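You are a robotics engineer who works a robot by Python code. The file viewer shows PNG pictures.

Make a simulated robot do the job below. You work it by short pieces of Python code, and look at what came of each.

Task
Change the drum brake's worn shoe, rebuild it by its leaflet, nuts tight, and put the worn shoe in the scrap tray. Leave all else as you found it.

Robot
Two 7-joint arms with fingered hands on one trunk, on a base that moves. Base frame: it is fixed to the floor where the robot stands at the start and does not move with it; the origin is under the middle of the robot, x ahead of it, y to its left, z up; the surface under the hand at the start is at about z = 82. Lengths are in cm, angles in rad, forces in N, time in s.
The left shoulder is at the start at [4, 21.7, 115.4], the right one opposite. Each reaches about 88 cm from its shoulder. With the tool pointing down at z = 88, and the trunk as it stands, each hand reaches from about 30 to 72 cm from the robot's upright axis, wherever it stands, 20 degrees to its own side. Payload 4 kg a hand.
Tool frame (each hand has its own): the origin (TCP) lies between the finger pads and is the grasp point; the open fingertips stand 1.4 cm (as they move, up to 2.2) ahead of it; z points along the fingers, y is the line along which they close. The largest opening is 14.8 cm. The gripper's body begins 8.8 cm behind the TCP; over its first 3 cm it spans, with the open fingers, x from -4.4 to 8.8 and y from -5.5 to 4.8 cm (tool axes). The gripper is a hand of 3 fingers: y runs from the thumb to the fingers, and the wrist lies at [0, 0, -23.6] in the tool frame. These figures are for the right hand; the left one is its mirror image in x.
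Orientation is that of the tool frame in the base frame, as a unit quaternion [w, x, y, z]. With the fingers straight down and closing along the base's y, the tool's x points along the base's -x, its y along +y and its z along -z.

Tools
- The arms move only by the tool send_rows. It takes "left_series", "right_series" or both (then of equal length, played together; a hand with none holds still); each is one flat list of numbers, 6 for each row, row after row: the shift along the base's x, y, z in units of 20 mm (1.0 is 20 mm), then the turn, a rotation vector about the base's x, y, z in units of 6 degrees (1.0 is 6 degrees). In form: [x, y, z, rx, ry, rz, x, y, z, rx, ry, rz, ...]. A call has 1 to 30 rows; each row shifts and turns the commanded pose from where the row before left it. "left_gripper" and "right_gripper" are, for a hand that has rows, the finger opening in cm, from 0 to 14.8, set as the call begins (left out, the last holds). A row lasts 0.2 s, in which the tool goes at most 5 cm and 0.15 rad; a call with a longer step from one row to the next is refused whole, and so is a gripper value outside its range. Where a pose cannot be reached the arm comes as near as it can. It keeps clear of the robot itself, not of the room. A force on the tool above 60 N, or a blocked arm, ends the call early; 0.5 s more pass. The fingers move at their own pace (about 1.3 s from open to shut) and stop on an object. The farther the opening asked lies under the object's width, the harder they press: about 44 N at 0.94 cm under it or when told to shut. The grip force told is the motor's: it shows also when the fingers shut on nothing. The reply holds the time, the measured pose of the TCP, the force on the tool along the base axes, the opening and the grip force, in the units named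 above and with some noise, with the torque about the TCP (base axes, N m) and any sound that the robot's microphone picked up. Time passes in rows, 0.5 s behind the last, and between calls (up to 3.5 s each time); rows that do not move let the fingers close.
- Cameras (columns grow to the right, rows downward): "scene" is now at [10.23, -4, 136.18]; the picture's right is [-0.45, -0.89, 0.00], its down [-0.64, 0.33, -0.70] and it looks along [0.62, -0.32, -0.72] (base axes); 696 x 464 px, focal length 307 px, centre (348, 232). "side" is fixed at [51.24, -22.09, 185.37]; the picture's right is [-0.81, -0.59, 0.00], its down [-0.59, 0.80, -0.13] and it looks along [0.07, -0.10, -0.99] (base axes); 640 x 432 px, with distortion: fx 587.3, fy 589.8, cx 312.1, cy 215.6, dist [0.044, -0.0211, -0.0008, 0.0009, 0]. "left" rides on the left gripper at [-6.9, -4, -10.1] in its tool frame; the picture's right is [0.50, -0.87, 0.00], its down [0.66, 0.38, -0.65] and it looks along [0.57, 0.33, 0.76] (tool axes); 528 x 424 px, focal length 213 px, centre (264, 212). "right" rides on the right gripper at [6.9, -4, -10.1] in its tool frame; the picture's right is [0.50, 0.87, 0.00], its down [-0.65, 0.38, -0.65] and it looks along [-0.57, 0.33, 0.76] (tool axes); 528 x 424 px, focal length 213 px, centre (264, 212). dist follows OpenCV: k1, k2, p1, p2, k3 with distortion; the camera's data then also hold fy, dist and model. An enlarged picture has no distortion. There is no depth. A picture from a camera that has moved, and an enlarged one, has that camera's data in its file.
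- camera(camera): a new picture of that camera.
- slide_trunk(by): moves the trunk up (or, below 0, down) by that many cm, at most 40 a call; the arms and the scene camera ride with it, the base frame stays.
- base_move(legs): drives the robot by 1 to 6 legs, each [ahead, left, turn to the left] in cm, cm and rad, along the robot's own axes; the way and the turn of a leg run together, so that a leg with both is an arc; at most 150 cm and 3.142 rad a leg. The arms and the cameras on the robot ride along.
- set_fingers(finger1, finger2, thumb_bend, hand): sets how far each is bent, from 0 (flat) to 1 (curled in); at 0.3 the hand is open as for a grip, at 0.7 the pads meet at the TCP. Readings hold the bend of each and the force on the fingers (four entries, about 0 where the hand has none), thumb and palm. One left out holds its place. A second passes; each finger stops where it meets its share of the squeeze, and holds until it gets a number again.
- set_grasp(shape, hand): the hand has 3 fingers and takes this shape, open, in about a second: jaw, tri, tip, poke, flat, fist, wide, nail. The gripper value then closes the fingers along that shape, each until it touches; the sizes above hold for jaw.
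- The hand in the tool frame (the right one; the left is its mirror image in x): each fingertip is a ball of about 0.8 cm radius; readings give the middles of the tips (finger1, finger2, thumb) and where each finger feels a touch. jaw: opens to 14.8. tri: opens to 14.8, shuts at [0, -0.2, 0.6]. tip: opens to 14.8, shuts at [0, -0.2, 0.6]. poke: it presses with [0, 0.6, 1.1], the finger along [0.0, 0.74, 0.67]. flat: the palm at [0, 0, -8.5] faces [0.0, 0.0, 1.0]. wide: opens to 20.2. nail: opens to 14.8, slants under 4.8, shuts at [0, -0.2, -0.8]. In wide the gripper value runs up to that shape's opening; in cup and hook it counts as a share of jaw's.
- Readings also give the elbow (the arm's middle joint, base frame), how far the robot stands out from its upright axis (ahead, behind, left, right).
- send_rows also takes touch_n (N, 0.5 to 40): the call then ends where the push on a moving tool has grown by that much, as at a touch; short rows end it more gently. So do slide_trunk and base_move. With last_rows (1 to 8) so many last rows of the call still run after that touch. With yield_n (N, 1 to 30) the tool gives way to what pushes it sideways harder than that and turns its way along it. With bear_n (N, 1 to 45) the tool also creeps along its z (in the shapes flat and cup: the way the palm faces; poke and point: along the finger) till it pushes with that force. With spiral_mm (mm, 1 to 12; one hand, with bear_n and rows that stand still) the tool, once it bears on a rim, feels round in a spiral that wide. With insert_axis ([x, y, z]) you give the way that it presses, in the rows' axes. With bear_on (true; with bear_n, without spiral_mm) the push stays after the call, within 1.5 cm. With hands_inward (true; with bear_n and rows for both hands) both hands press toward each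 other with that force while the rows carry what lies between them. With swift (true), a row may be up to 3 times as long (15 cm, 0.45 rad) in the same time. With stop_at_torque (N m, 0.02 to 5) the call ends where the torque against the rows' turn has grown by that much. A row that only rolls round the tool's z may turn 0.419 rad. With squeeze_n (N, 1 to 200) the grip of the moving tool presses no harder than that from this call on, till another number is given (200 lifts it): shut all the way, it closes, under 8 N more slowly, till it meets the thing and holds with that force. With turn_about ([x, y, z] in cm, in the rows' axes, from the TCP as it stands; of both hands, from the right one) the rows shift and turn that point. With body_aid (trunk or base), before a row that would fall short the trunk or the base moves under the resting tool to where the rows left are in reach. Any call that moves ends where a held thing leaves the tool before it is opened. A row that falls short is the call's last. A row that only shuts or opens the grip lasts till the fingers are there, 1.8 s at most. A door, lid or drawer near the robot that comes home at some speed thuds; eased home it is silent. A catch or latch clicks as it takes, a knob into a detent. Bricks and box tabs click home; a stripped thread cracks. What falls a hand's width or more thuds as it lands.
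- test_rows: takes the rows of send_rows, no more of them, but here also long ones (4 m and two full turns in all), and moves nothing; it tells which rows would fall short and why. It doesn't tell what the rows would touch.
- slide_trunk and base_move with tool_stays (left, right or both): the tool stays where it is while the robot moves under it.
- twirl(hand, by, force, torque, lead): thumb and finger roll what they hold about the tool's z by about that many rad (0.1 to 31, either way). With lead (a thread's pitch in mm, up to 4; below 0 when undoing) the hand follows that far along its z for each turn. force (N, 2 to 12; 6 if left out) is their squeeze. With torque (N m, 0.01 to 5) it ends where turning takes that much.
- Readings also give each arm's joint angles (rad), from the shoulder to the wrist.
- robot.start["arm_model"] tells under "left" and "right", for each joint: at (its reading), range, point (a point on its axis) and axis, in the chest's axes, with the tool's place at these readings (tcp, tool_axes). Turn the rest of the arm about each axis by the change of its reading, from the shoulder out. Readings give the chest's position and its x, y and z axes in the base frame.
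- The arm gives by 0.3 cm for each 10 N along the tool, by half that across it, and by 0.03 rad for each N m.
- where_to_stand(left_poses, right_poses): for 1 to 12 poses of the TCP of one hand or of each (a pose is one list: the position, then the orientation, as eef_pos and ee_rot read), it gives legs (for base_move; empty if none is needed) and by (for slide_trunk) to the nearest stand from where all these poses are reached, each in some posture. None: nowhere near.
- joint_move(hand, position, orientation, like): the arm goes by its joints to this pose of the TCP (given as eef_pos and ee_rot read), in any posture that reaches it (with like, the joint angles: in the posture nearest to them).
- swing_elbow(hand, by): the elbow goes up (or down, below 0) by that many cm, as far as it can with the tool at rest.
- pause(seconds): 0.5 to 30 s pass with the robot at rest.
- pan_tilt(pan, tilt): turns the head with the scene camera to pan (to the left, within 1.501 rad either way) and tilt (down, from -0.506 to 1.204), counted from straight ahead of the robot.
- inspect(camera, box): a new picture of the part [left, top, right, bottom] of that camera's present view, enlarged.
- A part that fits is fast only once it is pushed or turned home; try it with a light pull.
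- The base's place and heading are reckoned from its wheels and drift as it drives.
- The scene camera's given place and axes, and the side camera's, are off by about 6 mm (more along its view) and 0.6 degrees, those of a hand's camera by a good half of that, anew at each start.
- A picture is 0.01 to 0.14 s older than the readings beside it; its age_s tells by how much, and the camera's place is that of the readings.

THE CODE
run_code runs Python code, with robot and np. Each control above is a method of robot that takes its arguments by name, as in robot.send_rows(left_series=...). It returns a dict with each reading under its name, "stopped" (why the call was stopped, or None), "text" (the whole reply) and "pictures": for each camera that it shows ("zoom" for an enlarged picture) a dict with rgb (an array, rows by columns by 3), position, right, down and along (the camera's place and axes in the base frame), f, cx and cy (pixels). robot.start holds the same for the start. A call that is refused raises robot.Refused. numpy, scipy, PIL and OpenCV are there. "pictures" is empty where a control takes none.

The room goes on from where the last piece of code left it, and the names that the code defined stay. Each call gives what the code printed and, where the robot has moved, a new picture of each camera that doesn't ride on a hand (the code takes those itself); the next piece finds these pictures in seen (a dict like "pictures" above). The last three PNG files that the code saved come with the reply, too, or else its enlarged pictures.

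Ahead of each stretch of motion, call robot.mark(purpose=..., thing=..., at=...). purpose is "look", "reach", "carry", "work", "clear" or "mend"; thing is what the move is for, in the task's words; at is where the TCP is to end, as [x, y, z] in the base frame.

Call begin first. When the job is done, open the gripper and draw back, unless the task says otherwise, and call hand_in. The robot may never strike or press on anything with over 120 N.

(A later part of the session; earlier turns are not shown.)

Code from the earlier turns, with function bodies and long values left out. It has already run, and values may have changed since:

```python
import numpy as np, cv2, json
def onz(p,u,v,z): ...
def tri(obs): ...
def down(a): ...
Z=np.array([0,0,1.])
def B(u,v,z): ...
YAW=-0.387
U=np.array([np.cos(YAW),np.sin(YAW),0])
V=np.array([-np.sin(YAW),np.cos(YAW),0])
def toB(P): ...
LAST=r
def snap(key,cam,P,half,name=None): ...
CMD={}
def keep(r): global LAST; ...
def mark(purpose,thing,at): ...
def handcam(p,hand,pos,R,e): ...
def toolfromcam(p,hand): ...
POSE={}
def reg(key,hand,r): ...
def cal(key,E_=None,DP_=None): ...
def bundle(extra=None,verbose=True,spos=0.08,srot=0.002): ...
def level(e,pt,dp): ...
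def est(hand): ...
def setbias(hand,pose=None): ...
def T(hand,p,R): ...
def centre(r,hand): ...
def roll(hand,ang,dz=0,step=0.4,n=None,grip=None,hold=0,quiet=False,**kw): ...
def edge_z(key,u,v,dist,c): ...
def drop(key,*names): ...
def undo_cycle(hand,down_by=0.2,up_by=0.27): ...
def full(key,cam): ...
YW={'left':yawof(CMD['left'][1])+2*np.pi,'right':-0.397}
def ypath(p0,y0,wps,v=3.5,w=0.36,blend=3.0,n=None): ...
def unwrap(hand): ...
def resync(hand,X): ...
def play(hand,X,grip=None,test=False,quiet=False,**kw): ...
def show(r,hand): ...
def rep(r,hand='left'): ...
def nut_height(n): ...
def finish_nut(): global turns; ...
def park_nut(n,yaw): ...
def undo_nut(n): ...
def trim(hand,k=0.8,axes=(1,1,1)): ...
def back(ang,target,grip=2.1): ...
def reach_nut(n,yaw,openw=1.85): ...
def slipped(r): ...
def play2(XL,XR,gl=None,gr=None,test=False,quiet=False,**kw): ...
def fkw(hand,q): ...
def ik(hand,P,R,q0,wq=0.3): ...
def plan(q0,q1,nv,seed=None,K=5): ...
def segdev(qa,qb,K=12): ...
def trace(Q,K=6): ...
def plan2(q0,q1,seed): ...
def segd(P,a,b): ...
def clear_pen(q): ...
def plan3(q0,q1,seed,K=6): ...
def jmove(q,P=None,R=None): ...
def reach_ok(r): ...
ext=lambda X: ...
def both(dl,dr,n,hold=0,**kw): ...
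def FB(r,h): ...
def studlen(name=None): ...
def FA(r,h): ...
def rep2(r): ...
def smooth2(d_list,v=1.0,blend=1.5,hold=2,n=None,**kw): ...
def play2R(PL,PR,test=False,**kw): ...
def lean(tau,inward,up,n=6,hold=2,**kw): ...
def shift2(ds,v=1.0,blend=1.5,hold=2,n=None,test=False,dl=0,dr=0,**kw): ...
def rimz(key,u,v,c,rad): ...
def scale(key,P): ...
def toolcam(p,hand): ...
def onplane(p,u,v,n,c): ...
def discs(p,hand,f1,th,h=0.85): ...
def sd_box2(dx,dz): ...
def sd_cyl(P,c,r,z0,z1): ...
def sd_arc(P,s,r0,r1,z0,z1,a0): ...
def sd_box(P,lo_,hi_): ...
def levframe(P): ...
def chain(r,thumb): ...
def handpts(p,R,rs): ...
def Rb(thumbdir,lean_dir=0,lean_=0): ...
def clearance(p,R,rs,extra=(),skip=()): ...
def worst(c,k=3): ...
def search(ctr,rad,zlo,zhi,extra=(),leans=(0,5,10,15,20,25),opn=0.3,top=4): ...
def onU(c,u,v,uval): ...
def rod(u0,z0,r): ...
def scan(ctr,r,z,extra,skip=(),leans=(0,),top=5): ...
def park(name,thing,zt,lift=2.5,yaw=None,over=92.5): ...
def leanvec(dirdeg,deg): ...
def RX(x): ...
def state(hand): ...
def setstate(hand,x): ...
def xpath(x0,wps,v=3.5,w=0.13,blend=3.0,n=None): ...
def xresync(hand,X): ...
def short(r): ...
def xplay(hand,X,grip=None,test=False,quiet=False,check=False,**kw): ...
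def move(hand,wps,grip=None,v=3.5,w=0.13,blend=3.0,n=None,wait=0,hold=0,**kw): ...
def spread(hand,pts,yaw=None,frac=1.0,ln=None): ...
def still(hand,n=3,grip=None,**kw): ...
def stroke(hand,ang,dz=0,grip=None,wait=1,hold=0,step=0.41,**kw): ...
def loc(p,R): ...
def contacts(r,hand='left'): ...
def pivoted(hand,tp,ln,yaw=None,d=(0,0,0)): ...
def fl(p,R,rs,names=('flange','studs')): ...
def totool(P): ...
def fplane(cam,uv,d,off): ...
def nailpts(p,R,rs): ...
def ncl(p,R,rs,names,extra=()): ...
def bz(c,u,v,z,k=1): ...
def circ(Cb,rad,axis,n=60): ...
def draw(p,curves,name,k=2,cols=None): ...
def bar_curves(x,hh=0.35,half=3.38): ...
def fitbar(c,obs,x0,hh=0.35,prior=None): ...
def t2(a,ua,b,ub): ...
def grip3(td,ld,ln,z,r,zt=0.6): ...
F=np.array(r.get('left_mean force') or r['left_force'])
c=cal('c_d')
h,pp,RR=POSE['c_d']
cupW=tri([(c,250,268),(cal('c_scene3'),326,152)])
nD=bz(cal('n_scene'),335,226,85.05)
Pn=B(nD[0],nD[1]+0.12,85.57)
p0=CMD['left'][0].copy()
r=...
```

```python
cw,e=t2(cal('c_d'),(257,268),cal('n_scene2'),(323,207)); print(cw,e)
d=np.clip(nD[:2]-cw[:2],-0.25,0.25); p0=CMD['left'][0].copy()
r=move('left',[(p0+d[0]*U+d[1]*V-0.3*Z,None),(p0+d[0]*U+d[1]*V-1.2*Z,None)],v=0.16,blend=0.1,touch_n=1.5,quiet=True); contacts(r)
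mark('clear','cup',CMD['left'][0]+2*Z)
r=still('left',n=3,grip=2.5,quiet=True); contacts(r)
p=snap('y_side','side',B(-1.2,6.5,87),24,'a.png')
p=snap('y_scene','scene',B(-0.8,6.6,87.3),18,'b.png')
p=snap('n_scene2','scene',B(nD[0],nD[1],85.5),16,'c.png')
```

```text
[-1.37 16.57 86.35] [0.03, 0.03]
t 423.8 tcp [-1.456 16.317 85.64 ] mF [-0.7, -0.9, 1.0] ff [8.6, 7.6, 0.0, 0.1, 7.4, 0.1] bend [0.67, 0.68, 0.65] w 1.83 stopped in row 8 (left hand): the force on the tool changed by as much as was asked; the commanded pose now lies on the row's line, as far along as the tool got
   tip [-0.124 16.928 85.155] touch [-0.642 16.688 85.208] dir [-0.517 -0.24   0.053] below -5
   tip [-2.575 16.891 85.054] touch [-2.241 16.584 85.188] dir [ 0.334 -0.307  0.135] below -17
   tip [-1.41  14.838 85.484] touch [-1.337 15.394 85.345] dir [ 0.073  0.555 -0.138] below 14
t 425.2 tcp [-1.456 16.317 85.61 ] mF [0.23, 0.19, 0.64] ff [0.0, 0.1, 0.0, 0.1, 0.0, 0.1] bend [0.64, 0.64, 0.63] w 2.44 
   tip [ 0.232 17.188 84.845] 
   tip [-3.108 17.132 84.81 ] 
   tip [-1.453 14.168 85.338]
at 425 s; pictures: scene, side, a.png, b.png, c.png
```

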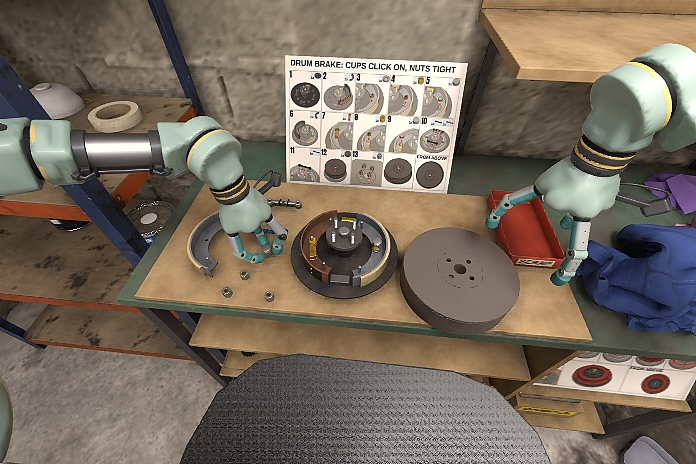

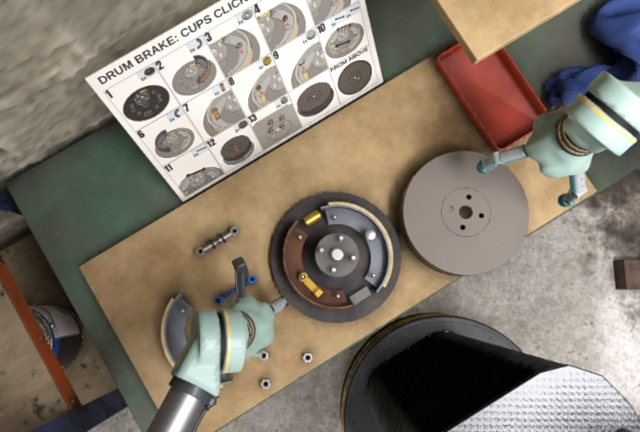

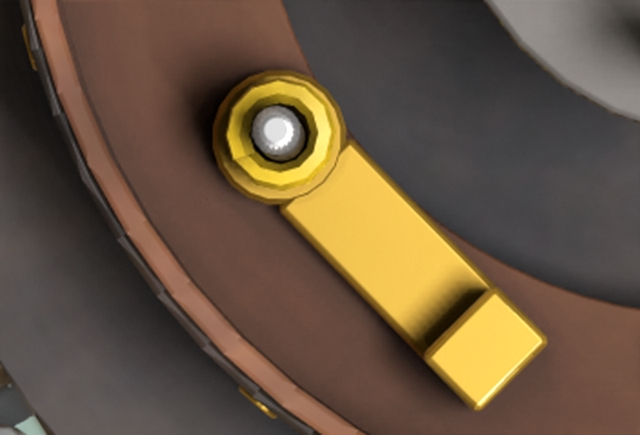

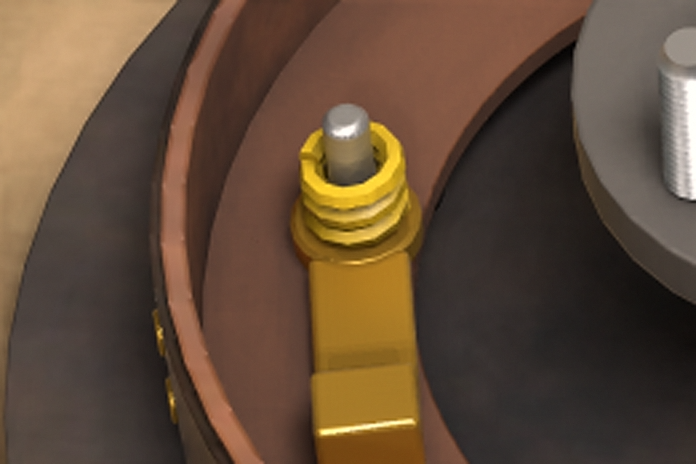

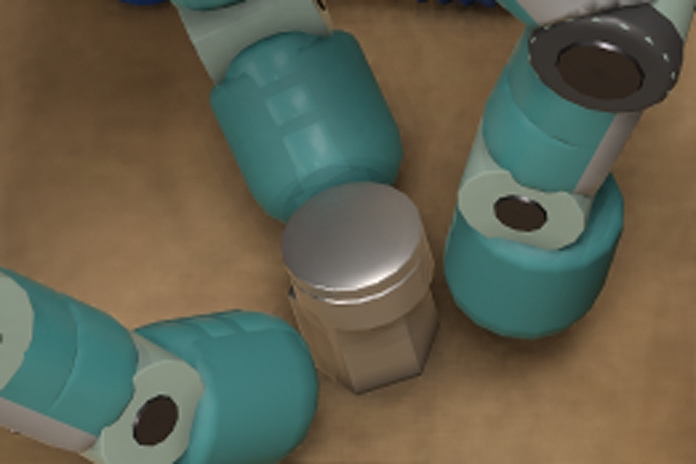

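```python
a,b=cal('y_side'),cal('y_scene')
print('pin top',t2(a,(277,130),b,(346,118)))
print('spring top',t2(a,(280,133),b,(353,160)),'dia',np.linalg.norm(onz(a,227,133,87.8)-onz(a,333,133,87.8)),'bore',np.linalg.norm(onz(a,249,133,87.8)-onz(a,311,133,87.8)),'pin',np.linalg.norm(onz(a,253,133,88.2)-onz(a,301,133,88.2)))
print('ring',bz(a,281,137,86.55),np.linalg.norm(onz(a,213,137,86.55)-onz(a,348,137,86.55)))
blk=np.array([bz(a,*q,87.5) for q in ((495,287),(547,342),(478,409),(425,356))]); print(blk,blk.mean(0))
def fchain(r,th):
    return chain(r,th)
for nm,c2,z,td,rf in (('spring',(0.02,6.63),87.5,90,1.75),('lever',blk.mean(0)[:2]-[0.38,0.17],87.25,103,1.65)):
    R=Rb(td); p=np.r_[c2,z]-R@np.array([0,rf/2-0.1,0.65])
    print(nm,p,worst(clearance(p,R,[rf,rf,3.4],extra=('pin',) if nm=='lever' else ('lever',)),5))
```

```text
pin top (array([ 0.38,  6.8 , 88.45]), [0.0, 0.0])
spring top (array([ 0.36,  6.79, 87.66]), [0.0, 0.0]) dia 1.3160542578662946 bore 0.7697675841903479 pin 0.593512765216328
ring [ 0.34  6.81 86.55] 1.697432837843634
[[-2.66  5.51 87.5 ]
 [-3.57  5.31 87.5 ]
 [-3.83  6.47 87.5 ]
 [-2.93  6.69 87.5 ]] [-3.248  5.995 87.5  ]
spring [ 0.02   7.405 88.15 ] [('lever', 0.2, 0), ('webL', 0.65, 0), ('rimL', 1.01, 2), ('flange', 2.05, 0), ('plate', 2.65, 0)]
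lever [-3.791  6.531 87.9  ] [('pin', 0.3, 1), ('posts', 0.34, 0), ('rimL', 0.36, 0), ('webL', 0.4, 0), ('flange', 1.06, 1)]
at 425 s; pictures: none, as the robot has not moved
```

```python
yo=YAW+np.pi
PIN=np.array([0.39,6.83])
Py=B(PIN[0],PIN[1]+0.81+0.05,87.2+0.62)
p0=CMD['left'][0].copy()
mark('clear','cup',p0+2.2*Z)
mark('reach','yellow spring',Py)
wps=[(p0+2.2*Z,None)]+spread('left',[p0+2.2*Z,B(-0.8,13.5,91.8),B(0.2,9.0,92.2),Py+2.6*Z],yo,1.0,(0,0))[1:]
wps[1]=(wps[1][0],YW['left']+1.2,wps[1][2]); wps[2]=(wps[2][0],YW['left']+2.6,wps[2][2])
r=move('left',wps,grip=None,v=[0.9,2,2,1.2],w=0.15,blend=0.8,squeeze_n=7,quiet=True); contacts(r)
r=keep(robot.set_fingers(finger1=0.643,finger2=0.643,thumb_bend=0.555,hand='left')); contacts(r); print(r['left_fingertips'],r['left_joint angles'])
print(trim('left'))
p=snap('y_d','left',B(0.4,6.8,88.2),70,'c.png'); reg('y_d','left',LAST); print(toB(POSE['y_d'][1]))
```

```text
t 430.9 tcp [ 0.306  7.543 90.42 ] mF [0.2, -0.4, 0.2] ff [0.1, 0.0, 0.0, 0.1, 0.0, 0.1] bend [0.64, 0.64, 0.64] w 2.38 
   tip [-1.381  6.55  89.821] 
   tip [ 1.958  6.603 89.772] 
   tip [ 0.299  9.612 89.776] 
t 432.1 tcp [ 0.319  7.538 90.43 ] mF [-0.17, -0.15, -0.05] ff [0.0, 0.0, 0.0, 0.0, 0.0, 0.1] bend [0.64, 0.64, 0.56] w 3.19 
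   tip [-1.371  6.549 89.831] 
   tip [ 1.909  6.623 89.772] 
   tip [ 0.313 10.877 89.843] 
[[-1.7, 0.97, 0.6], [1.58, 0.93, 0.66], [0.03, -3.34, 0.58]] [1.56, 0.567, -1.593, 1.77, -2.185, 1.868, 2.203]
[-0.05  -0.131  0.091]
[ 0.394  7.515 90.533]
at 432 s; pictures: scene, side, c.png
```

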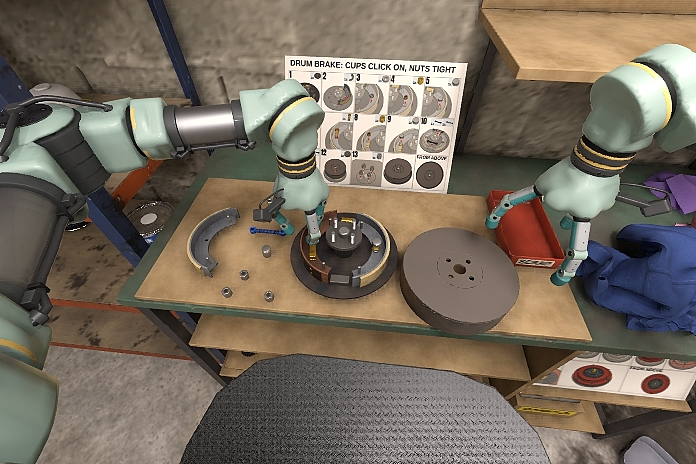

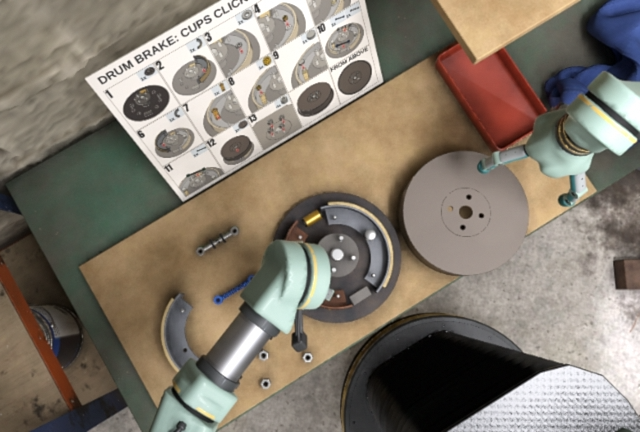

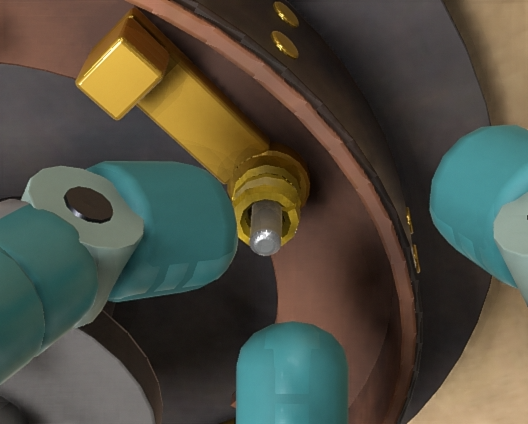

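```python
c=cal('y_d')
for z in (88.45,88.3): print(z,bz(c,265,243,z),'spring',bz(c,266,218,z-0.79))
print(t2(c,(265,243),cal('y_scene'),(346,118)),t2(c,(265,243),cal('y_side'),(277,130)))
sp=bz(c,266,218,87.6)
Py=B(0.5*(sp[0]+0.37)+0.04,sp[1]+0.81,87.85); print(toB(Py))
r=move('left',[(Py+1.2*Z,None),(Py,None)],v=[0.6,0.3],blend=0.2,touch_n=2,quiet=True); contacts(r)
if not r['stopped']:
    r=keep(robot.set_fingers(finger1=0.69,finger2=0.69,hand='left')); contacts(r); print(r['left_fingertips'],r['left_touch'])
p=snap('y_d','left',B(0.4,6.8,87.6),60,'c.png'); reg('y_d','left',LAST); print(toB(POSE['y_d'][1]))
```

```text
88.45 [ 0.5   6.84 88.45] spring [ 0.47  6.85 87.66]
88.3 [ 0.59  6.78 88.3 ] spring [ 0.56  6.79 87.51]
(array([ 0.52,  6.82, 88.35]), [0.04, 0.04]) (array([ 0.41,  6.84, 88.55]), [0.05, 0.05])
[ 0.48  7.63 87.85]
t 435.0 tcp [ 0.512  7.541 87.72 ] mF [-0.8, -0.5, 2.1] ff [2.1, 0.1, 0.0, 0.0, 0.0, 0.0] bend [0.64, 0.64, 0.55] w 3.29 stopped in row 9 (left hand): the force on the tool changed by as much as was asked; the commanded pose now lies on the row's line, as far along as the tool got
   tip [-1.06   6.681 87.056] touch [-0.971  6.688 86.175] dir [ 0.089  0.007 -0.88 ] below 84
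   tip [ 2.101  6.625 87.062] 
   tip [ 0.463 11.118 87.015] 
[ 0.582  7.566 87.762]
at 435 s; pictures: scene, side, c.png
```

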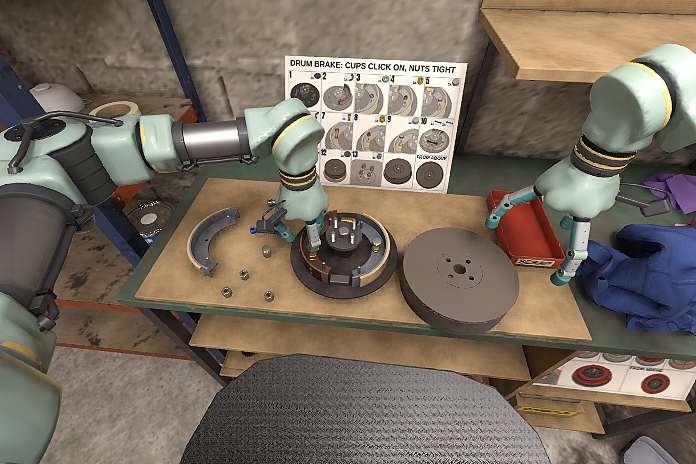

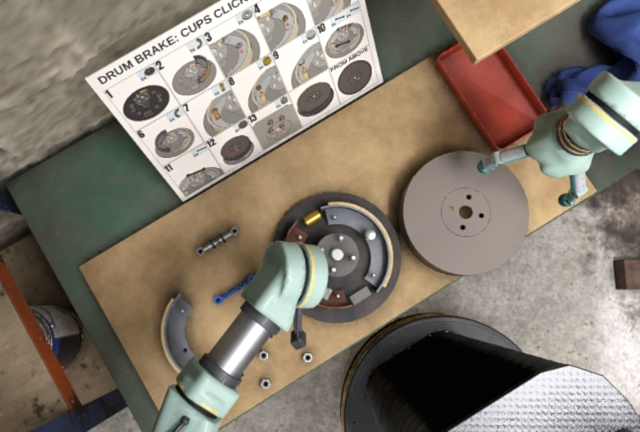

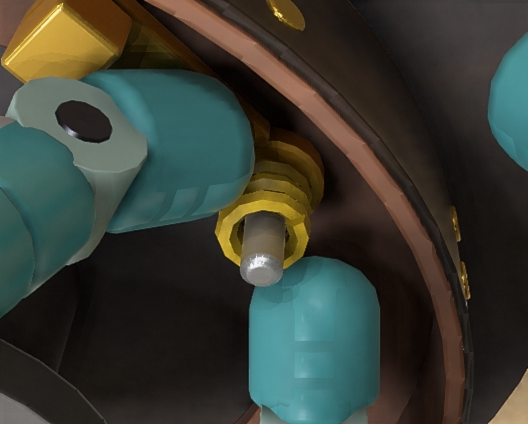

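```python
c=cal('y_d'); h,pp,RR=POSE['y_d']
sp=onz(c,263,235,87.6); st=RR.T@(sp-pp); print(toB(sp),st)
d=np.clip(np.array([st[0],st[1]-0.81,0]),-0.2,0.2); dw=RR@d; print(dw)
r=move('left',[(CMD['left'][0]+np.r_[dw[:2],0.07],None)],n=1,quiet=True); contacts(r)
r=keep(robot.set_fingers(finger1=0.69,finger2=0.69,hand='left')); contacts(r); print(r['left_fingertips'],r['left_touch'])
p=snap('y_d','left',B(0.4,6.8,87.6),60,'c.png'); reg('y_d','left',LAST); print(toB(POSE['y_d'][1]))
```

```text
[ 0.469  6.784 87.6  ] [-0.122  0.78   0.165]
[-0.102  0.073 -0.   ]
t 435.7 tcp [ 0.587  7.647 87.74 ] mF [0.0, 0.4, 0.3] ff [0.0, 0.0, 0.0, 0.0, 0.1, 0.1] bend [0.64, 0.64, 0.55] w 3.26 
   tip [-1.103  6.708 87.221] 
   tip [ 2.177  6.733 87.082] 
   tip [ 0.55  11.126 87.113] 
t 437.2 tcp [ 0.393  7.568 87.87 ] mF [-0.07, -0.28, 0.26] ff [2.3, 1.8, 0.0, 0.0, 0.0, 0.1] bend [0.65, 0.65, 0.55] w 3.01 
   tip [-0.86   6.812 87.245] touch [-0.34   6.817 87.124] dir [ 0.52   0.005 -0.121] below 13
   tip [ 1.79   6.829 87.072] touch [ 1.16   6.773 87.143] dir [-0.629 -0.056  0.071] below -6
   tip [ 0.355 11.045 87.235] 
[[-1.26, 0.74, 0.63], [1.39, 0.75, 0.8], [0.0, -3.48, 0.62]] [[-0.74, 0.74, 0.75], [0.76, 0.8, 0.73], None]
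[ 0.43   7.596 87.932]
at 437 s; pictures: scene, side, c.png
```

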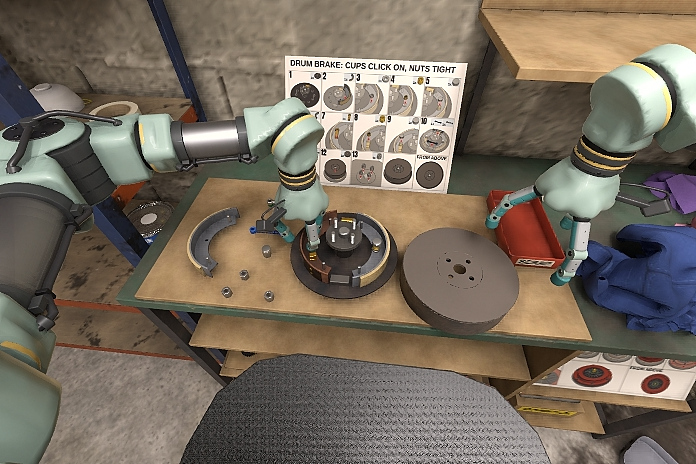

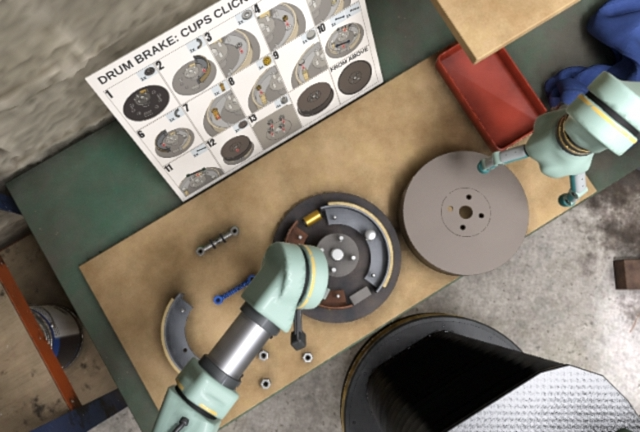

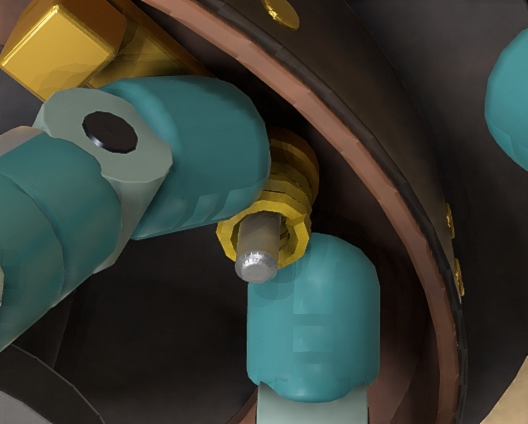

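```python
p0=CMD['left'][0].copy()
mark('work','yellow spring',p0+2.6*Z)
r=move('left',[(p0+2.6*Z,None)],v=0.35,touch_n=2,quiet=True); contacts(r); print(r['left_fingertips'],r['left_touch'])
p=snap('y_d','left',B(0.4,6.8,89.4),60,'c.png'); reg('y_d','left',LAST); print(toB(POSE['y_d'][1]))
```

```text
t 439.6 tcp [ 0.262  7.623 90.31 ] mF [0.2, -1.0, 0.4] ff [1.8, 1.8, 0.0, 0.0, 0.0, 0.0] bend [0.65, 0.65, 0.55] w 3.1 
   tip [-1.127  6.656 89.471] touch [-0.267  6.686 89.512] dir [0.86  0.029 0.04 ] below -3
   tip [ 1.671  6.846 89.522] touch [ 1.061  6.9   89.502] dir [-0.611  0.053 -0.02 ] below 2
   tip [ 0.226 11.101 89.683] 
[[-1.4, 0.95, 0.84], [1.4, 0.79, 0.79], [0.0, -3.48, 0.62]] [[-0.54, 0.93, 0.8], [0.79, 0.73, 0.81], None]
[ 0.395  7.679 90.381]
at 440 s; pictures: scene, side, c.png
```

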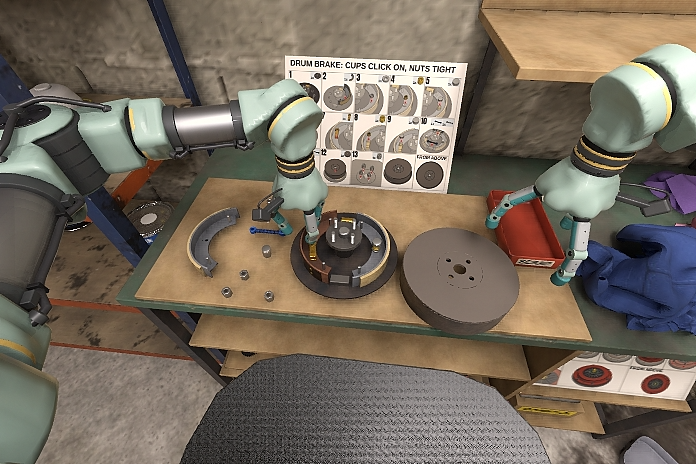

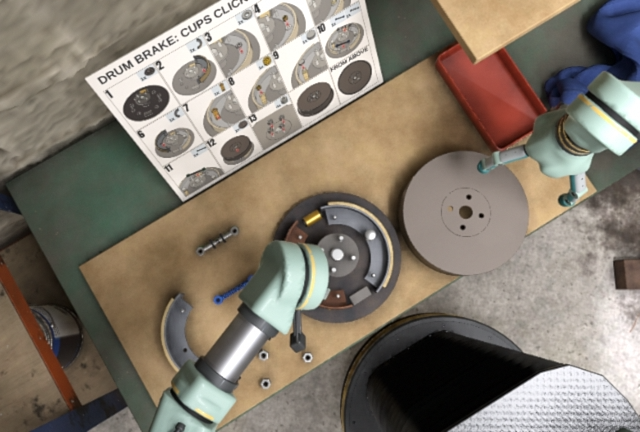

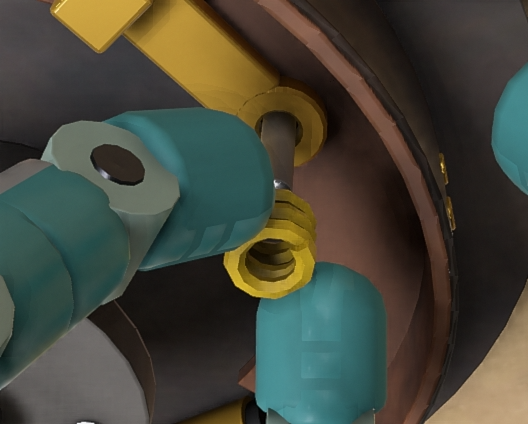

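```python
p0=CMD['left'][0].copy()
Ps=B(15.8,4.3,84.95)
mark('carry','yellow spring',Ps)
r=move('left',[(p0+1.0*Z+0.3*U,None),(B(9,7.0,91.5),None),(B(15.3,4.5,90.0),None),(Ps+0.8*Z,None)],v=[1,2,2,1.2],blend=1.5,quiet=True); contacts(r)
if r['left_finger forces'][0]>0.8:
    r=move('left',[(Ps-0.6*Z,None)],v=0.16,touch_n=1.0,quiet=True); contacts(r)
p=snap('y_d','left',B(15.8,3.5,84.3),60,'c.png'); reg('y_d','left',LAST); print(toB(POSE['y_d'][1]))
```

```text
t 443.8 tcp [15.975  4.362 85.67 ] mF [0.3, -0.6, 0.2] ff [1.6, 1.8, 0.0, 0.0, 0.1, 0.1] bend [0.65, 0.65, 0.55] w 3.1 
   tip [14.589  3.398 84.824] touch [15.349  3.326 84.857] dir [ 0.761 -0.072  0.033] below -2
   tip [17.387  3.587 84.885] touch [16.786  3.621 84.833] dir [-0.6    0.034 -0.052] below 5
   tip [15.941  7.842 85.053] 
t 446.0 tcp [16.013  4.323 84.95 ] mF [0.2, 0.3, 1.7] ff [1.7, 3.1, 0.0, 0.1, 0.0, 0.0] bend [0.67, 0.65, 0.55] w 2.54 stopped in row 9 (left hand): the force on the tool changed by as much as was asked; the commanded pose now lies on the row's line, as far along as the tool got
   tip [14.719  4.007 84.255] touch [15.381  3.895 84.267] dir [ 0.661 -0.111  0.013] below -1
   tip [17.505  3.663 84.125] touch [16.96   3.366 83.733] dir [-0.545 -0.297 -0.392] below 32
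   tip [15.97   7.803 84.333] 
[15.988  4.299 84.953]
at 446 s; pictures: scene, side, c.png
```

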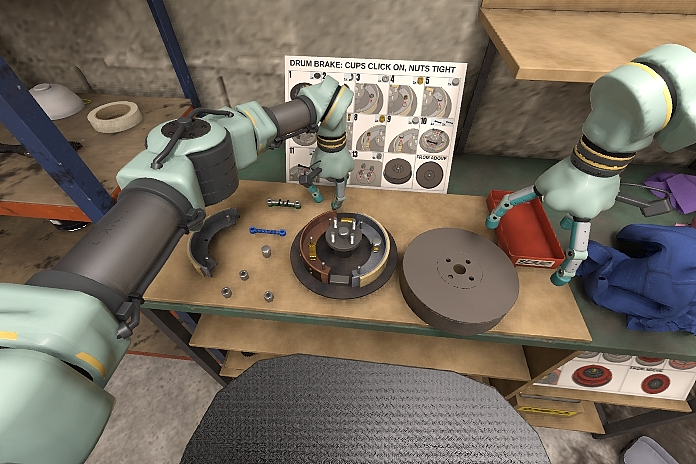

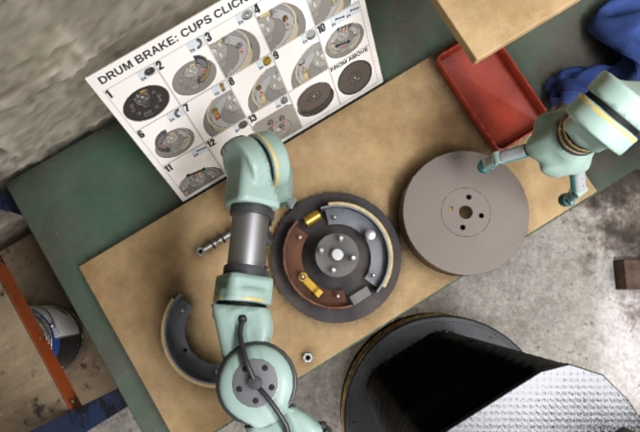

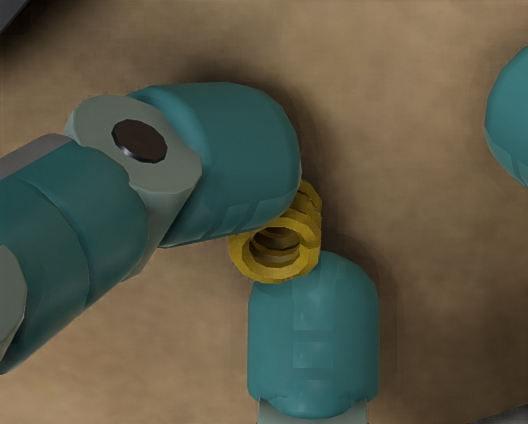

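```python
mark('clear','yellow spring',CMD['left'][0]+2.5*Z)
r=keep(robot.set_fingers(finger1=0.638,finger2=0.638,hand='left')); contacts(r)
p=snap('y_p','left',B(15.9,3.5,84.3),60,'a.png'); reg('y_p','left',LAST)
p0=CMD['left'][0].copy()
BLK=np.array([-3.23,6.0]); tl=np.radians(12.7); yl=yo+tl; Rl=down(yl)
Pl=B(BLK[0],BLK[1],87.02)-Rl@np.array([0,0.72,0.7]); print(toB(Pl))
mark('reach','lever',Pl)
r=move('left',[(p0+2.0*Z,None),(B(13,5.5,91.3),None),(B(1,7.8,91.8),yl-0.05),(Pl+3.0*Z,yl),(Pl+2.2*Z,None)],v=[0.8,2.5,2.8,2,0.8],blend=1.2,quiet=True); contacts(r)
print(trim('left'))
p=snap('l_d','left',B(-2.2,6.2,87.2),65,'c.png'); reg('l_d','left',LAST); print(toB(POSE['l_d'][1]))
p=snap('y_p2','side',B(15.9,3.5,84.3),16,'b.png')
```

```text
t 447.3 tcp [15.754  4.401 85.05 ] mF [-0.15, 0.01, 0.34] ff [0.0, 0.0, 0.1, 0.1, 0.1, 0.0] bend [0.63, 0.63, 0.55] w 3.33 
   tip [14.006  3.453 84.442] 
   tip [17.547  3.421 84.346] 
   tip [15.719  7.882 84.433] 
[-3.388  6.702 87.72 ]
t 451.6 tcp [-3.357  6.86  89.89 ] mF [-0.2, -0.1, -0.3] ff [0.1, 0.0, 0.0, 0.1, 0.1, 0.0] bend [0.63, 0.63, 0.55] w 3.41 
   tip [-4.861  5.456 89.183] 
   tip [-1.348  6.33  89.257] 
   tip [-4.158 10.247 89.271] 
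[ 0.11   0.047 -0.039]
[-3.283  6.809 89.871]
at 452 s; pictures: scene, side, a.png, c.png, b.png
```

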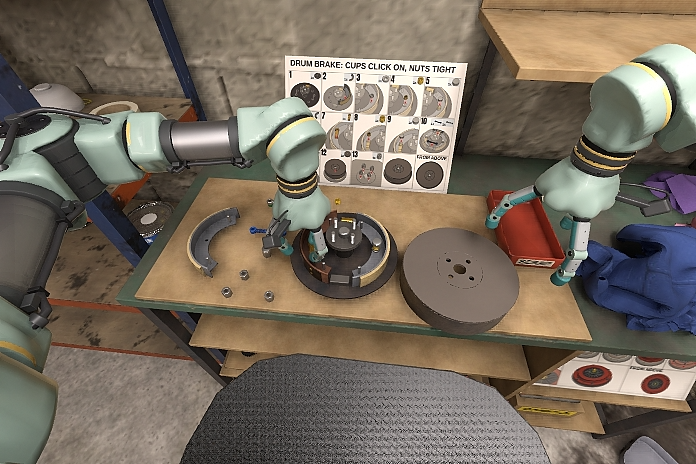

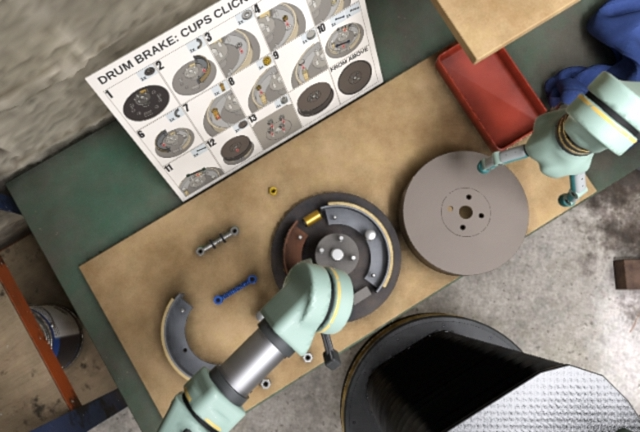

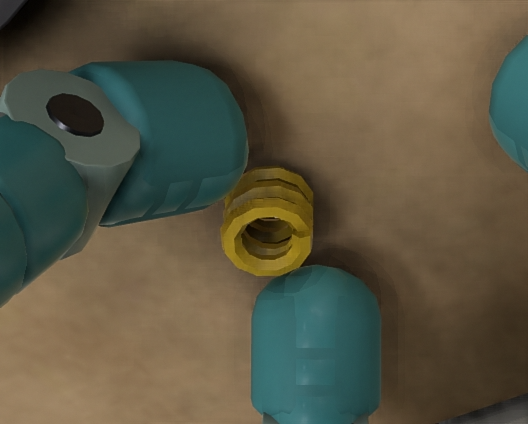

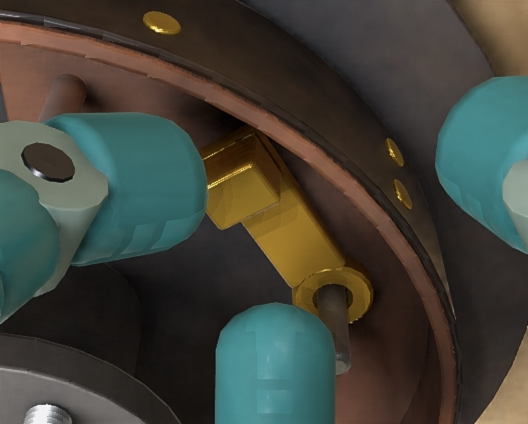

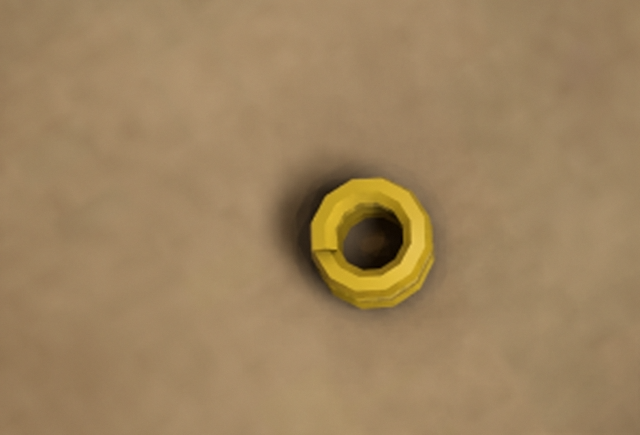

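```python
print('spring parked',bz(cal('y_p2'),369,235,84.75),bz(cal('y_p'),267,243,84.55))
c=cal('l_d')
cs=np.array([bz(c,*q,87.4) for q in ((250,163),(281,199),(222,229))]); print(cs,(cs[0]+cs[2])/2)
for rf in (2.07,1.7): print(rf,worst(clearance(*loc(Pl+0.3*Z,Rl),[rf,rf,3.4],extra=('pin',)),4))
```

```text
spring parked [15.81  3.53 84.75] [16.01  3.51 84.55]
[[-3.69  6.48 87.4 ]
 [-2.83  6.77 87.4 ]
 [-2.5   5.57 87.4 ]] [-3.095  6.025 87.4  ]
2.07 [('posts', 0.22, 0), ('pin', 0.22, 1), ('rimL', 0.33, 0), ('webL', 0.52, 0)]
1.7 [('pin', 0.32, 1), ('rimL', 0.37, 0), ('posts', 0.39, 0), ('webL', 0.52, 0)]
at 452 s; pictures: none, as the robot has not moved
```

```python
Pl2=Pl+0.08*U+0.03*V
mark('reach','lever',Pl2)
r=move('left',[(Pl2+0.7*Z,None),(Pl2-0.15*Z,None)],v=[0.6,0.17],blend=0.2,touch_n=1.0,squeeze_n=16,quiet=True); contacts(r)
r=keep(robot.set_fingers(finger1=0.70,finger2=0.70,hand='left')); contacts(r); print(r['left_fingertips'],r['left_touch'])
p=snap('l_d','left',B(-2.2,6.2,87.2),65,'c.png'); reg('l_d','left',LAST); print(toB(POSE['l_d'][1]))
```

```text
t 454.0 tcp [-3.292  6.725 87.78 ] mF [-0.8, 0.0, 0.8] ff [0.0, 0.0, 0.0, 0.0, 0.0, 0.0] bend [0.63, 0.63, 0.55] w 3.41 stopped in row 10 (left hand): the force on the tool changed by as much as was asked; the commanded pose now lies on the row's line, as far along as the tool got
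   tip [-4.795  5.32  87.073] 
   tip [-1.176  6.045 87.287] 
   tip [-4.047 10.225 87.111] 
t 455.3 tcp [-3.172  6.644 87.92 ] mF [-0.17, -0.57, 2.15] ff [7.9, 9.5, 0.1, 0.0, 0.0, 0.1] bend [0.67, 0.68, 0.55] w 2.68 
   tip [-4.117  5.885 87.192] touch [-3.646  6.027 87.126] dir [ 0.47   0.142 -0.066] below 8
   tip [-2.085  6.51  87.129] touch [-2.531  6.23  86.875] dir [-0.445 -0.281 -0.254] below 26
   tip [-3.911  9.952 87.356] 
[[-1.1, 0.52, 0.72], [1.02, 0.38, 0.8], [0.04, -3.39, 0.56]] [[-0.61, 0.49, 0.79], [0.52, 0.55, 1.05], None]
[-3.221  6.658 87.954]
at 455 s; pictures: scene, side, c.png
```

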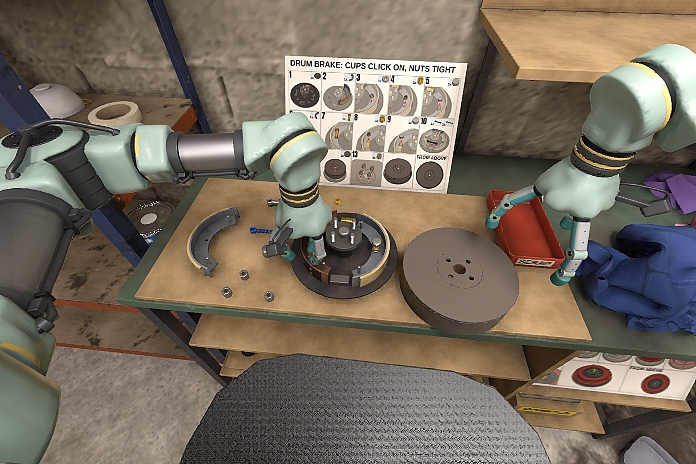

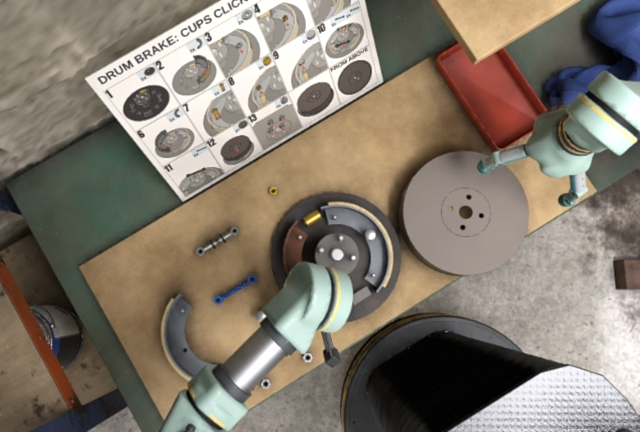

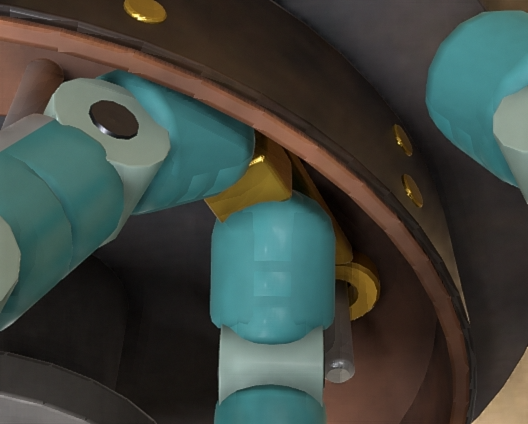

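```python
p0=CMD['left'][0].copy()
mark('work','lever',p0+3.0*Z)
r=move('left',[(p0+1.2*Z,None)],v=0.25,hold=2,quiet=True); contacts(r); print(r['left_fingertips'],r['left_touch'],r['left_wrist_torque'])
p=snap('l_d','left',B(-2.2,6.2,88.2),65,'c.png'); reg('l_d','left',LAST); print(toB(POSE['l_d'][1]))
p=snap('l_s','scene',B(-1.8,6.4,87.8),22,'b.png')
```

```text
t 457.2 tcp [-3.295  6.627 89.03 ] mF [0.31, -0.3, -0.88] ff [7.5, 8.0, 0.0, 0.0, 0.1, 0.0] bend [0.67, 0.67, 0.55] w 2.78 
   tip [-4.169  5.823 88.156] touch [-3.665  5.861 88.238] dir [0.505 0.037 0.082] below -9
   tip [-2.099  6.407 88.254] touch [-2.646  6.246 88.232] dir [-0.548 -0.161 -0.022] below 2
   tip [-4.036  9.935 88.471] 
[[-1.04, 0.58, 0.87], [1.11, 0.49, 0.78], [0.04, -3.39, 0.56]] [[-0.54, 0.66, 0.79], [0.54, 0.52, 0.8], None] [0.03, -0.02, -0.01]
[-3.263  6.619 89.053]
at 457 s; pictures: scene, side, c.png, b.png
```

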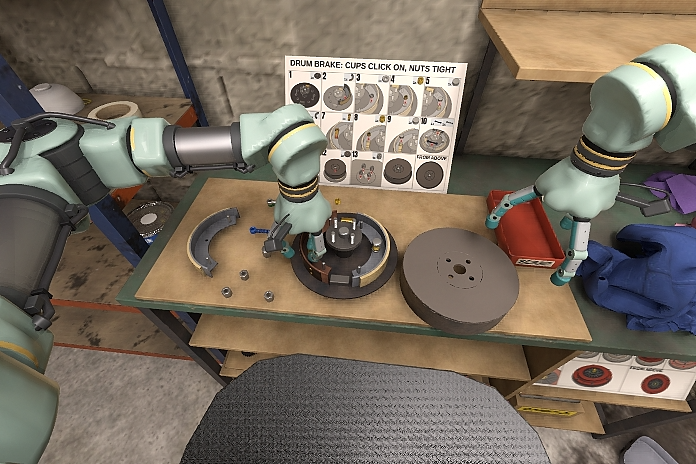

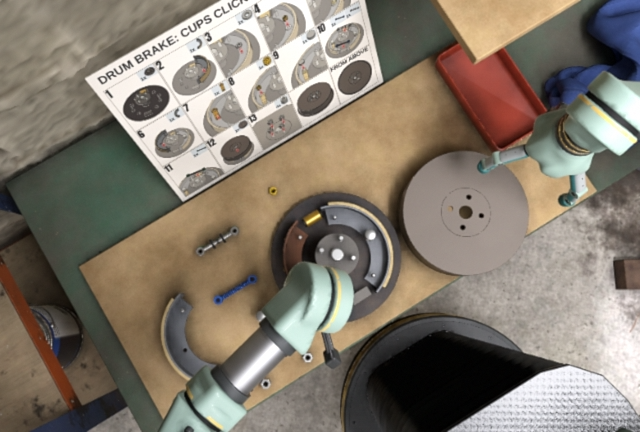

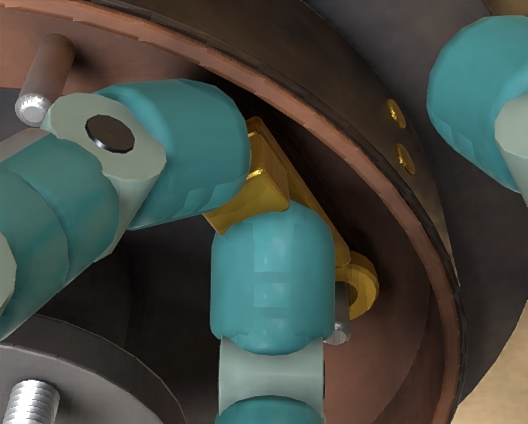

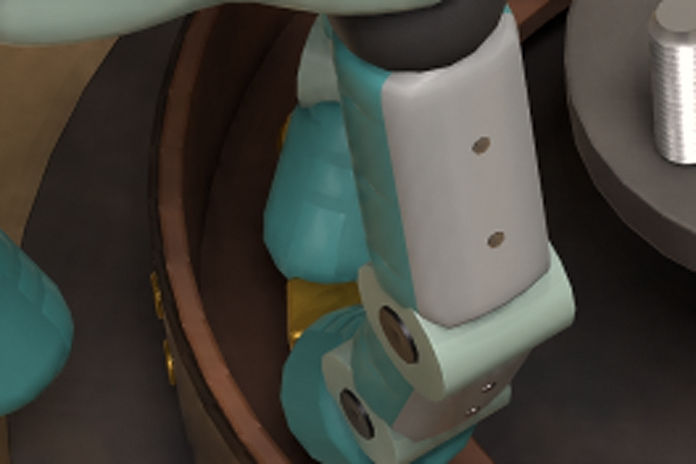

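```python
p0=CMD['left'][0].copy()
Ps=B(-2.3,22.2,85.55)
mark('carry','lever',Ps)
r=move('left',[(p0+2.2*Z,None)],v=0.4,touch_n=2,quiet=True); contacts(r)
if not r['stopped']:
    r=move('left',[(B(-3.2,8.5,92.2),None),(B(-2.4,20.5,91.0),None),(Ps+3*Z,None),(Ps+0.7*Z,None)],v=[1.2,2.2,1.8,0.9],blend=1.5,quiet=True); contacts(r)
    if r['left_finger forces'][0]>3:
        r=move('left',[(Ps-0.6*Z,None)],v=0.16,touch_n=1.5,quiet=True); contacts(r)
p=snap('l_d','left',B(-1.2,21.8,84.6),65,'c.png'); reg('l_d','left',LAST); print(toB(POSE['l_d'][1]))
p=snap('w_side','side',B(0.4,5,87),75,'a.png')
p=snap('w_scene','scene',B(0.4,5,87),55,'b.png')
```

```text
t 459.2 tcp [-3.374  6.583 91.21 ] mF [-0.3, 0.7, 0.5] ff [7.3, 7.4, 0.1, 0.1, 0.0, 0.0] bend [0.67, 0.67, 0.55] w 2.88 
   tip [-4.113  5.597 90.366] touch [-3.625  5.877 90.448] dir [0.488 0.28  0.082] below -8
   tip [-2.08   6.428 90.425] touch [-2.641  6.192 90.462] dir [-0.561 -0.236  0.038] below -4
   tip [-4.115  9.892 90.651] 
t 462.9 tcp [-2.237 22.208 86.28 ] mF [0.6, -0.1, 0.6] ff [7.2, 7.5, 0.0, 0.0, 0.0, 0.0] bend [0.67, 0.67, 0.55] w 2.89 
   tip [-2.975 21.22  85.437] touch [-2.458 21.548 85.579] dir [0.518 0.329 0.142] below -13
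   tip [-0.943 22.051 85.496] touch [-1.539 21.838 85.413] dir [-0.596 -0.214 -0.082] below 7
   tip [-2.978 25.515 85.714] 
t 465.5 tcp [-2.21  22.089 85.38 ] mF [0.3, 0.0, 1.6] ff [7.8, 9.6, 0.0, 0.1, 0.0, 0.1] bend [0.67, 0.67, 0.55] w 2.89 stopped in row 10 (left hand): the force on the tool changed by as much as was asked; the commanded pose now lies on the row's line, as far along as the tool got
   tip [-2.945 21.102 84.533] touch [-2.469 21.431 84.587] dir [0.477 0.329 0.054] below -5
   tip [-1.037 22.11  84.65 ] touch [-1.475 21.708 84.436] dir [-0.437 -0.402 -0.214] below 20
   tip [-2.949 25.397 84.816] 
[-2.268 22.066 85.385]
at 466 s; pictures: scene, side, c.png, a.png, b.png
```

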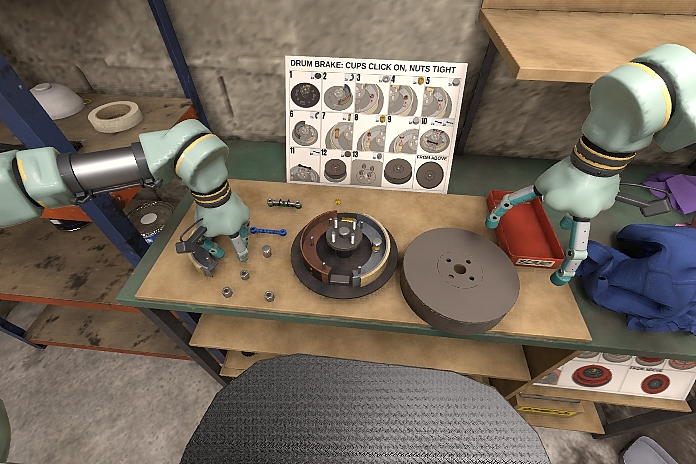

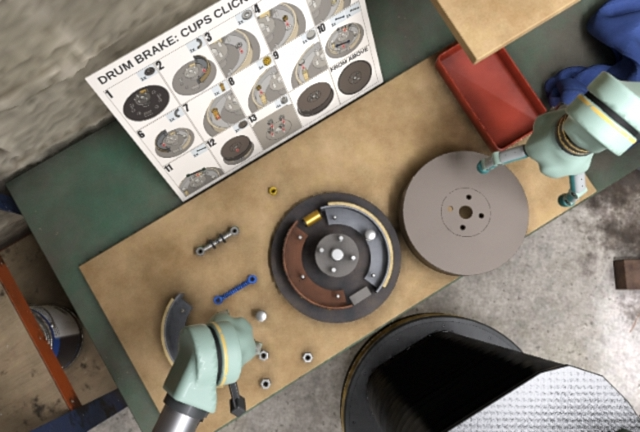

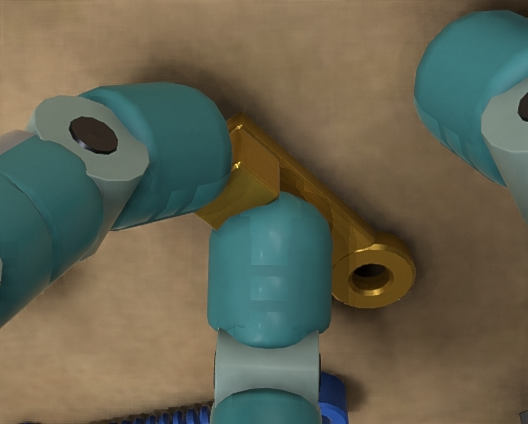

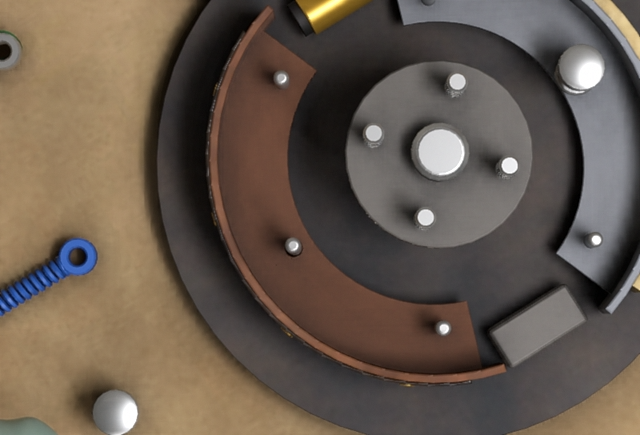

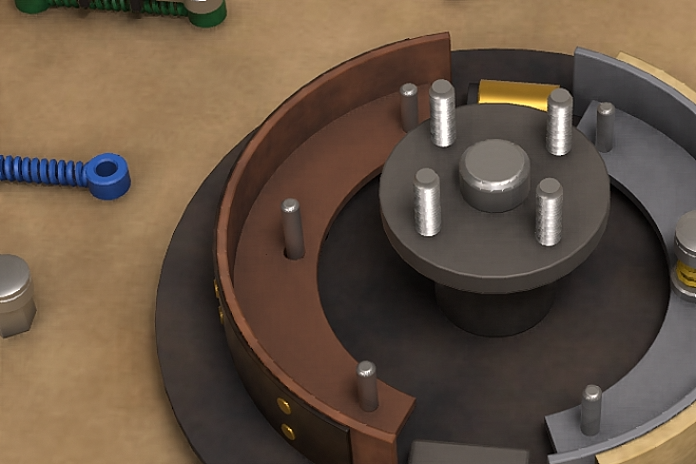

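```python
mark('clear','lever',CMD['left'][0]+2.5*Z)
r=still('left',n=3,grip=2.5,quiet=True); contacts(r)
p0=CMD['left'][0].copy()
Pn=B(0.35,31.9,87.0)
mark('reach','new shoe',Pn)
r=move('left',[(p0+2.2*Z,None),(B(-1.2,25.5,90.8),yo+0.12),(Pn+3.6*Z,yo)],v=[0.8,1.8,1.8],blend=1.2,quiet=True); contacts(r)
p=snap('n_d','left',B(0.35,30.3,86),130,'c.png'); reg('n_d','left',LAST); print(toB(POSE['n_d'][1]))
p=snap('t_side','side',B(11,-38,86),95,'a.png')
p=snap('t_scene','scene',B(11,-38,86),70,'b.png')
```

```text
t 466.8 tcp [-2.223 22.095 85.4  ] mF [-0.1, 0.14, 0.32] ff [0.1, 0.0, 0.0, 0.0, 0.1, 0.1] bend [0.63, 0.63, 0.63] w 2.44 
   tip [-3.729 20.691 84.842] 
   tip [-0.162 21.427 84.866] 
   tip [-2.692 24.191 84.803] 
t 469.7 tcp [ 0.214 31.986 90.41 ] mF [-0.3, -0.6, -0.5] ff [0.1, 0.0, 0.0, 0.0, 0.0, 0.0] bend [0.63, 0.63, 0.63] w 2.44 
   tip [-1.557 30.935 89.857] 
   tip [ 1.982 30.995 89.816] 
   tip [ 0.199 34.135 89.817] 
[ 0.226 31.97  90.418]
at 470 s; pictures: scene, side, c.png, a.png, b.png
```

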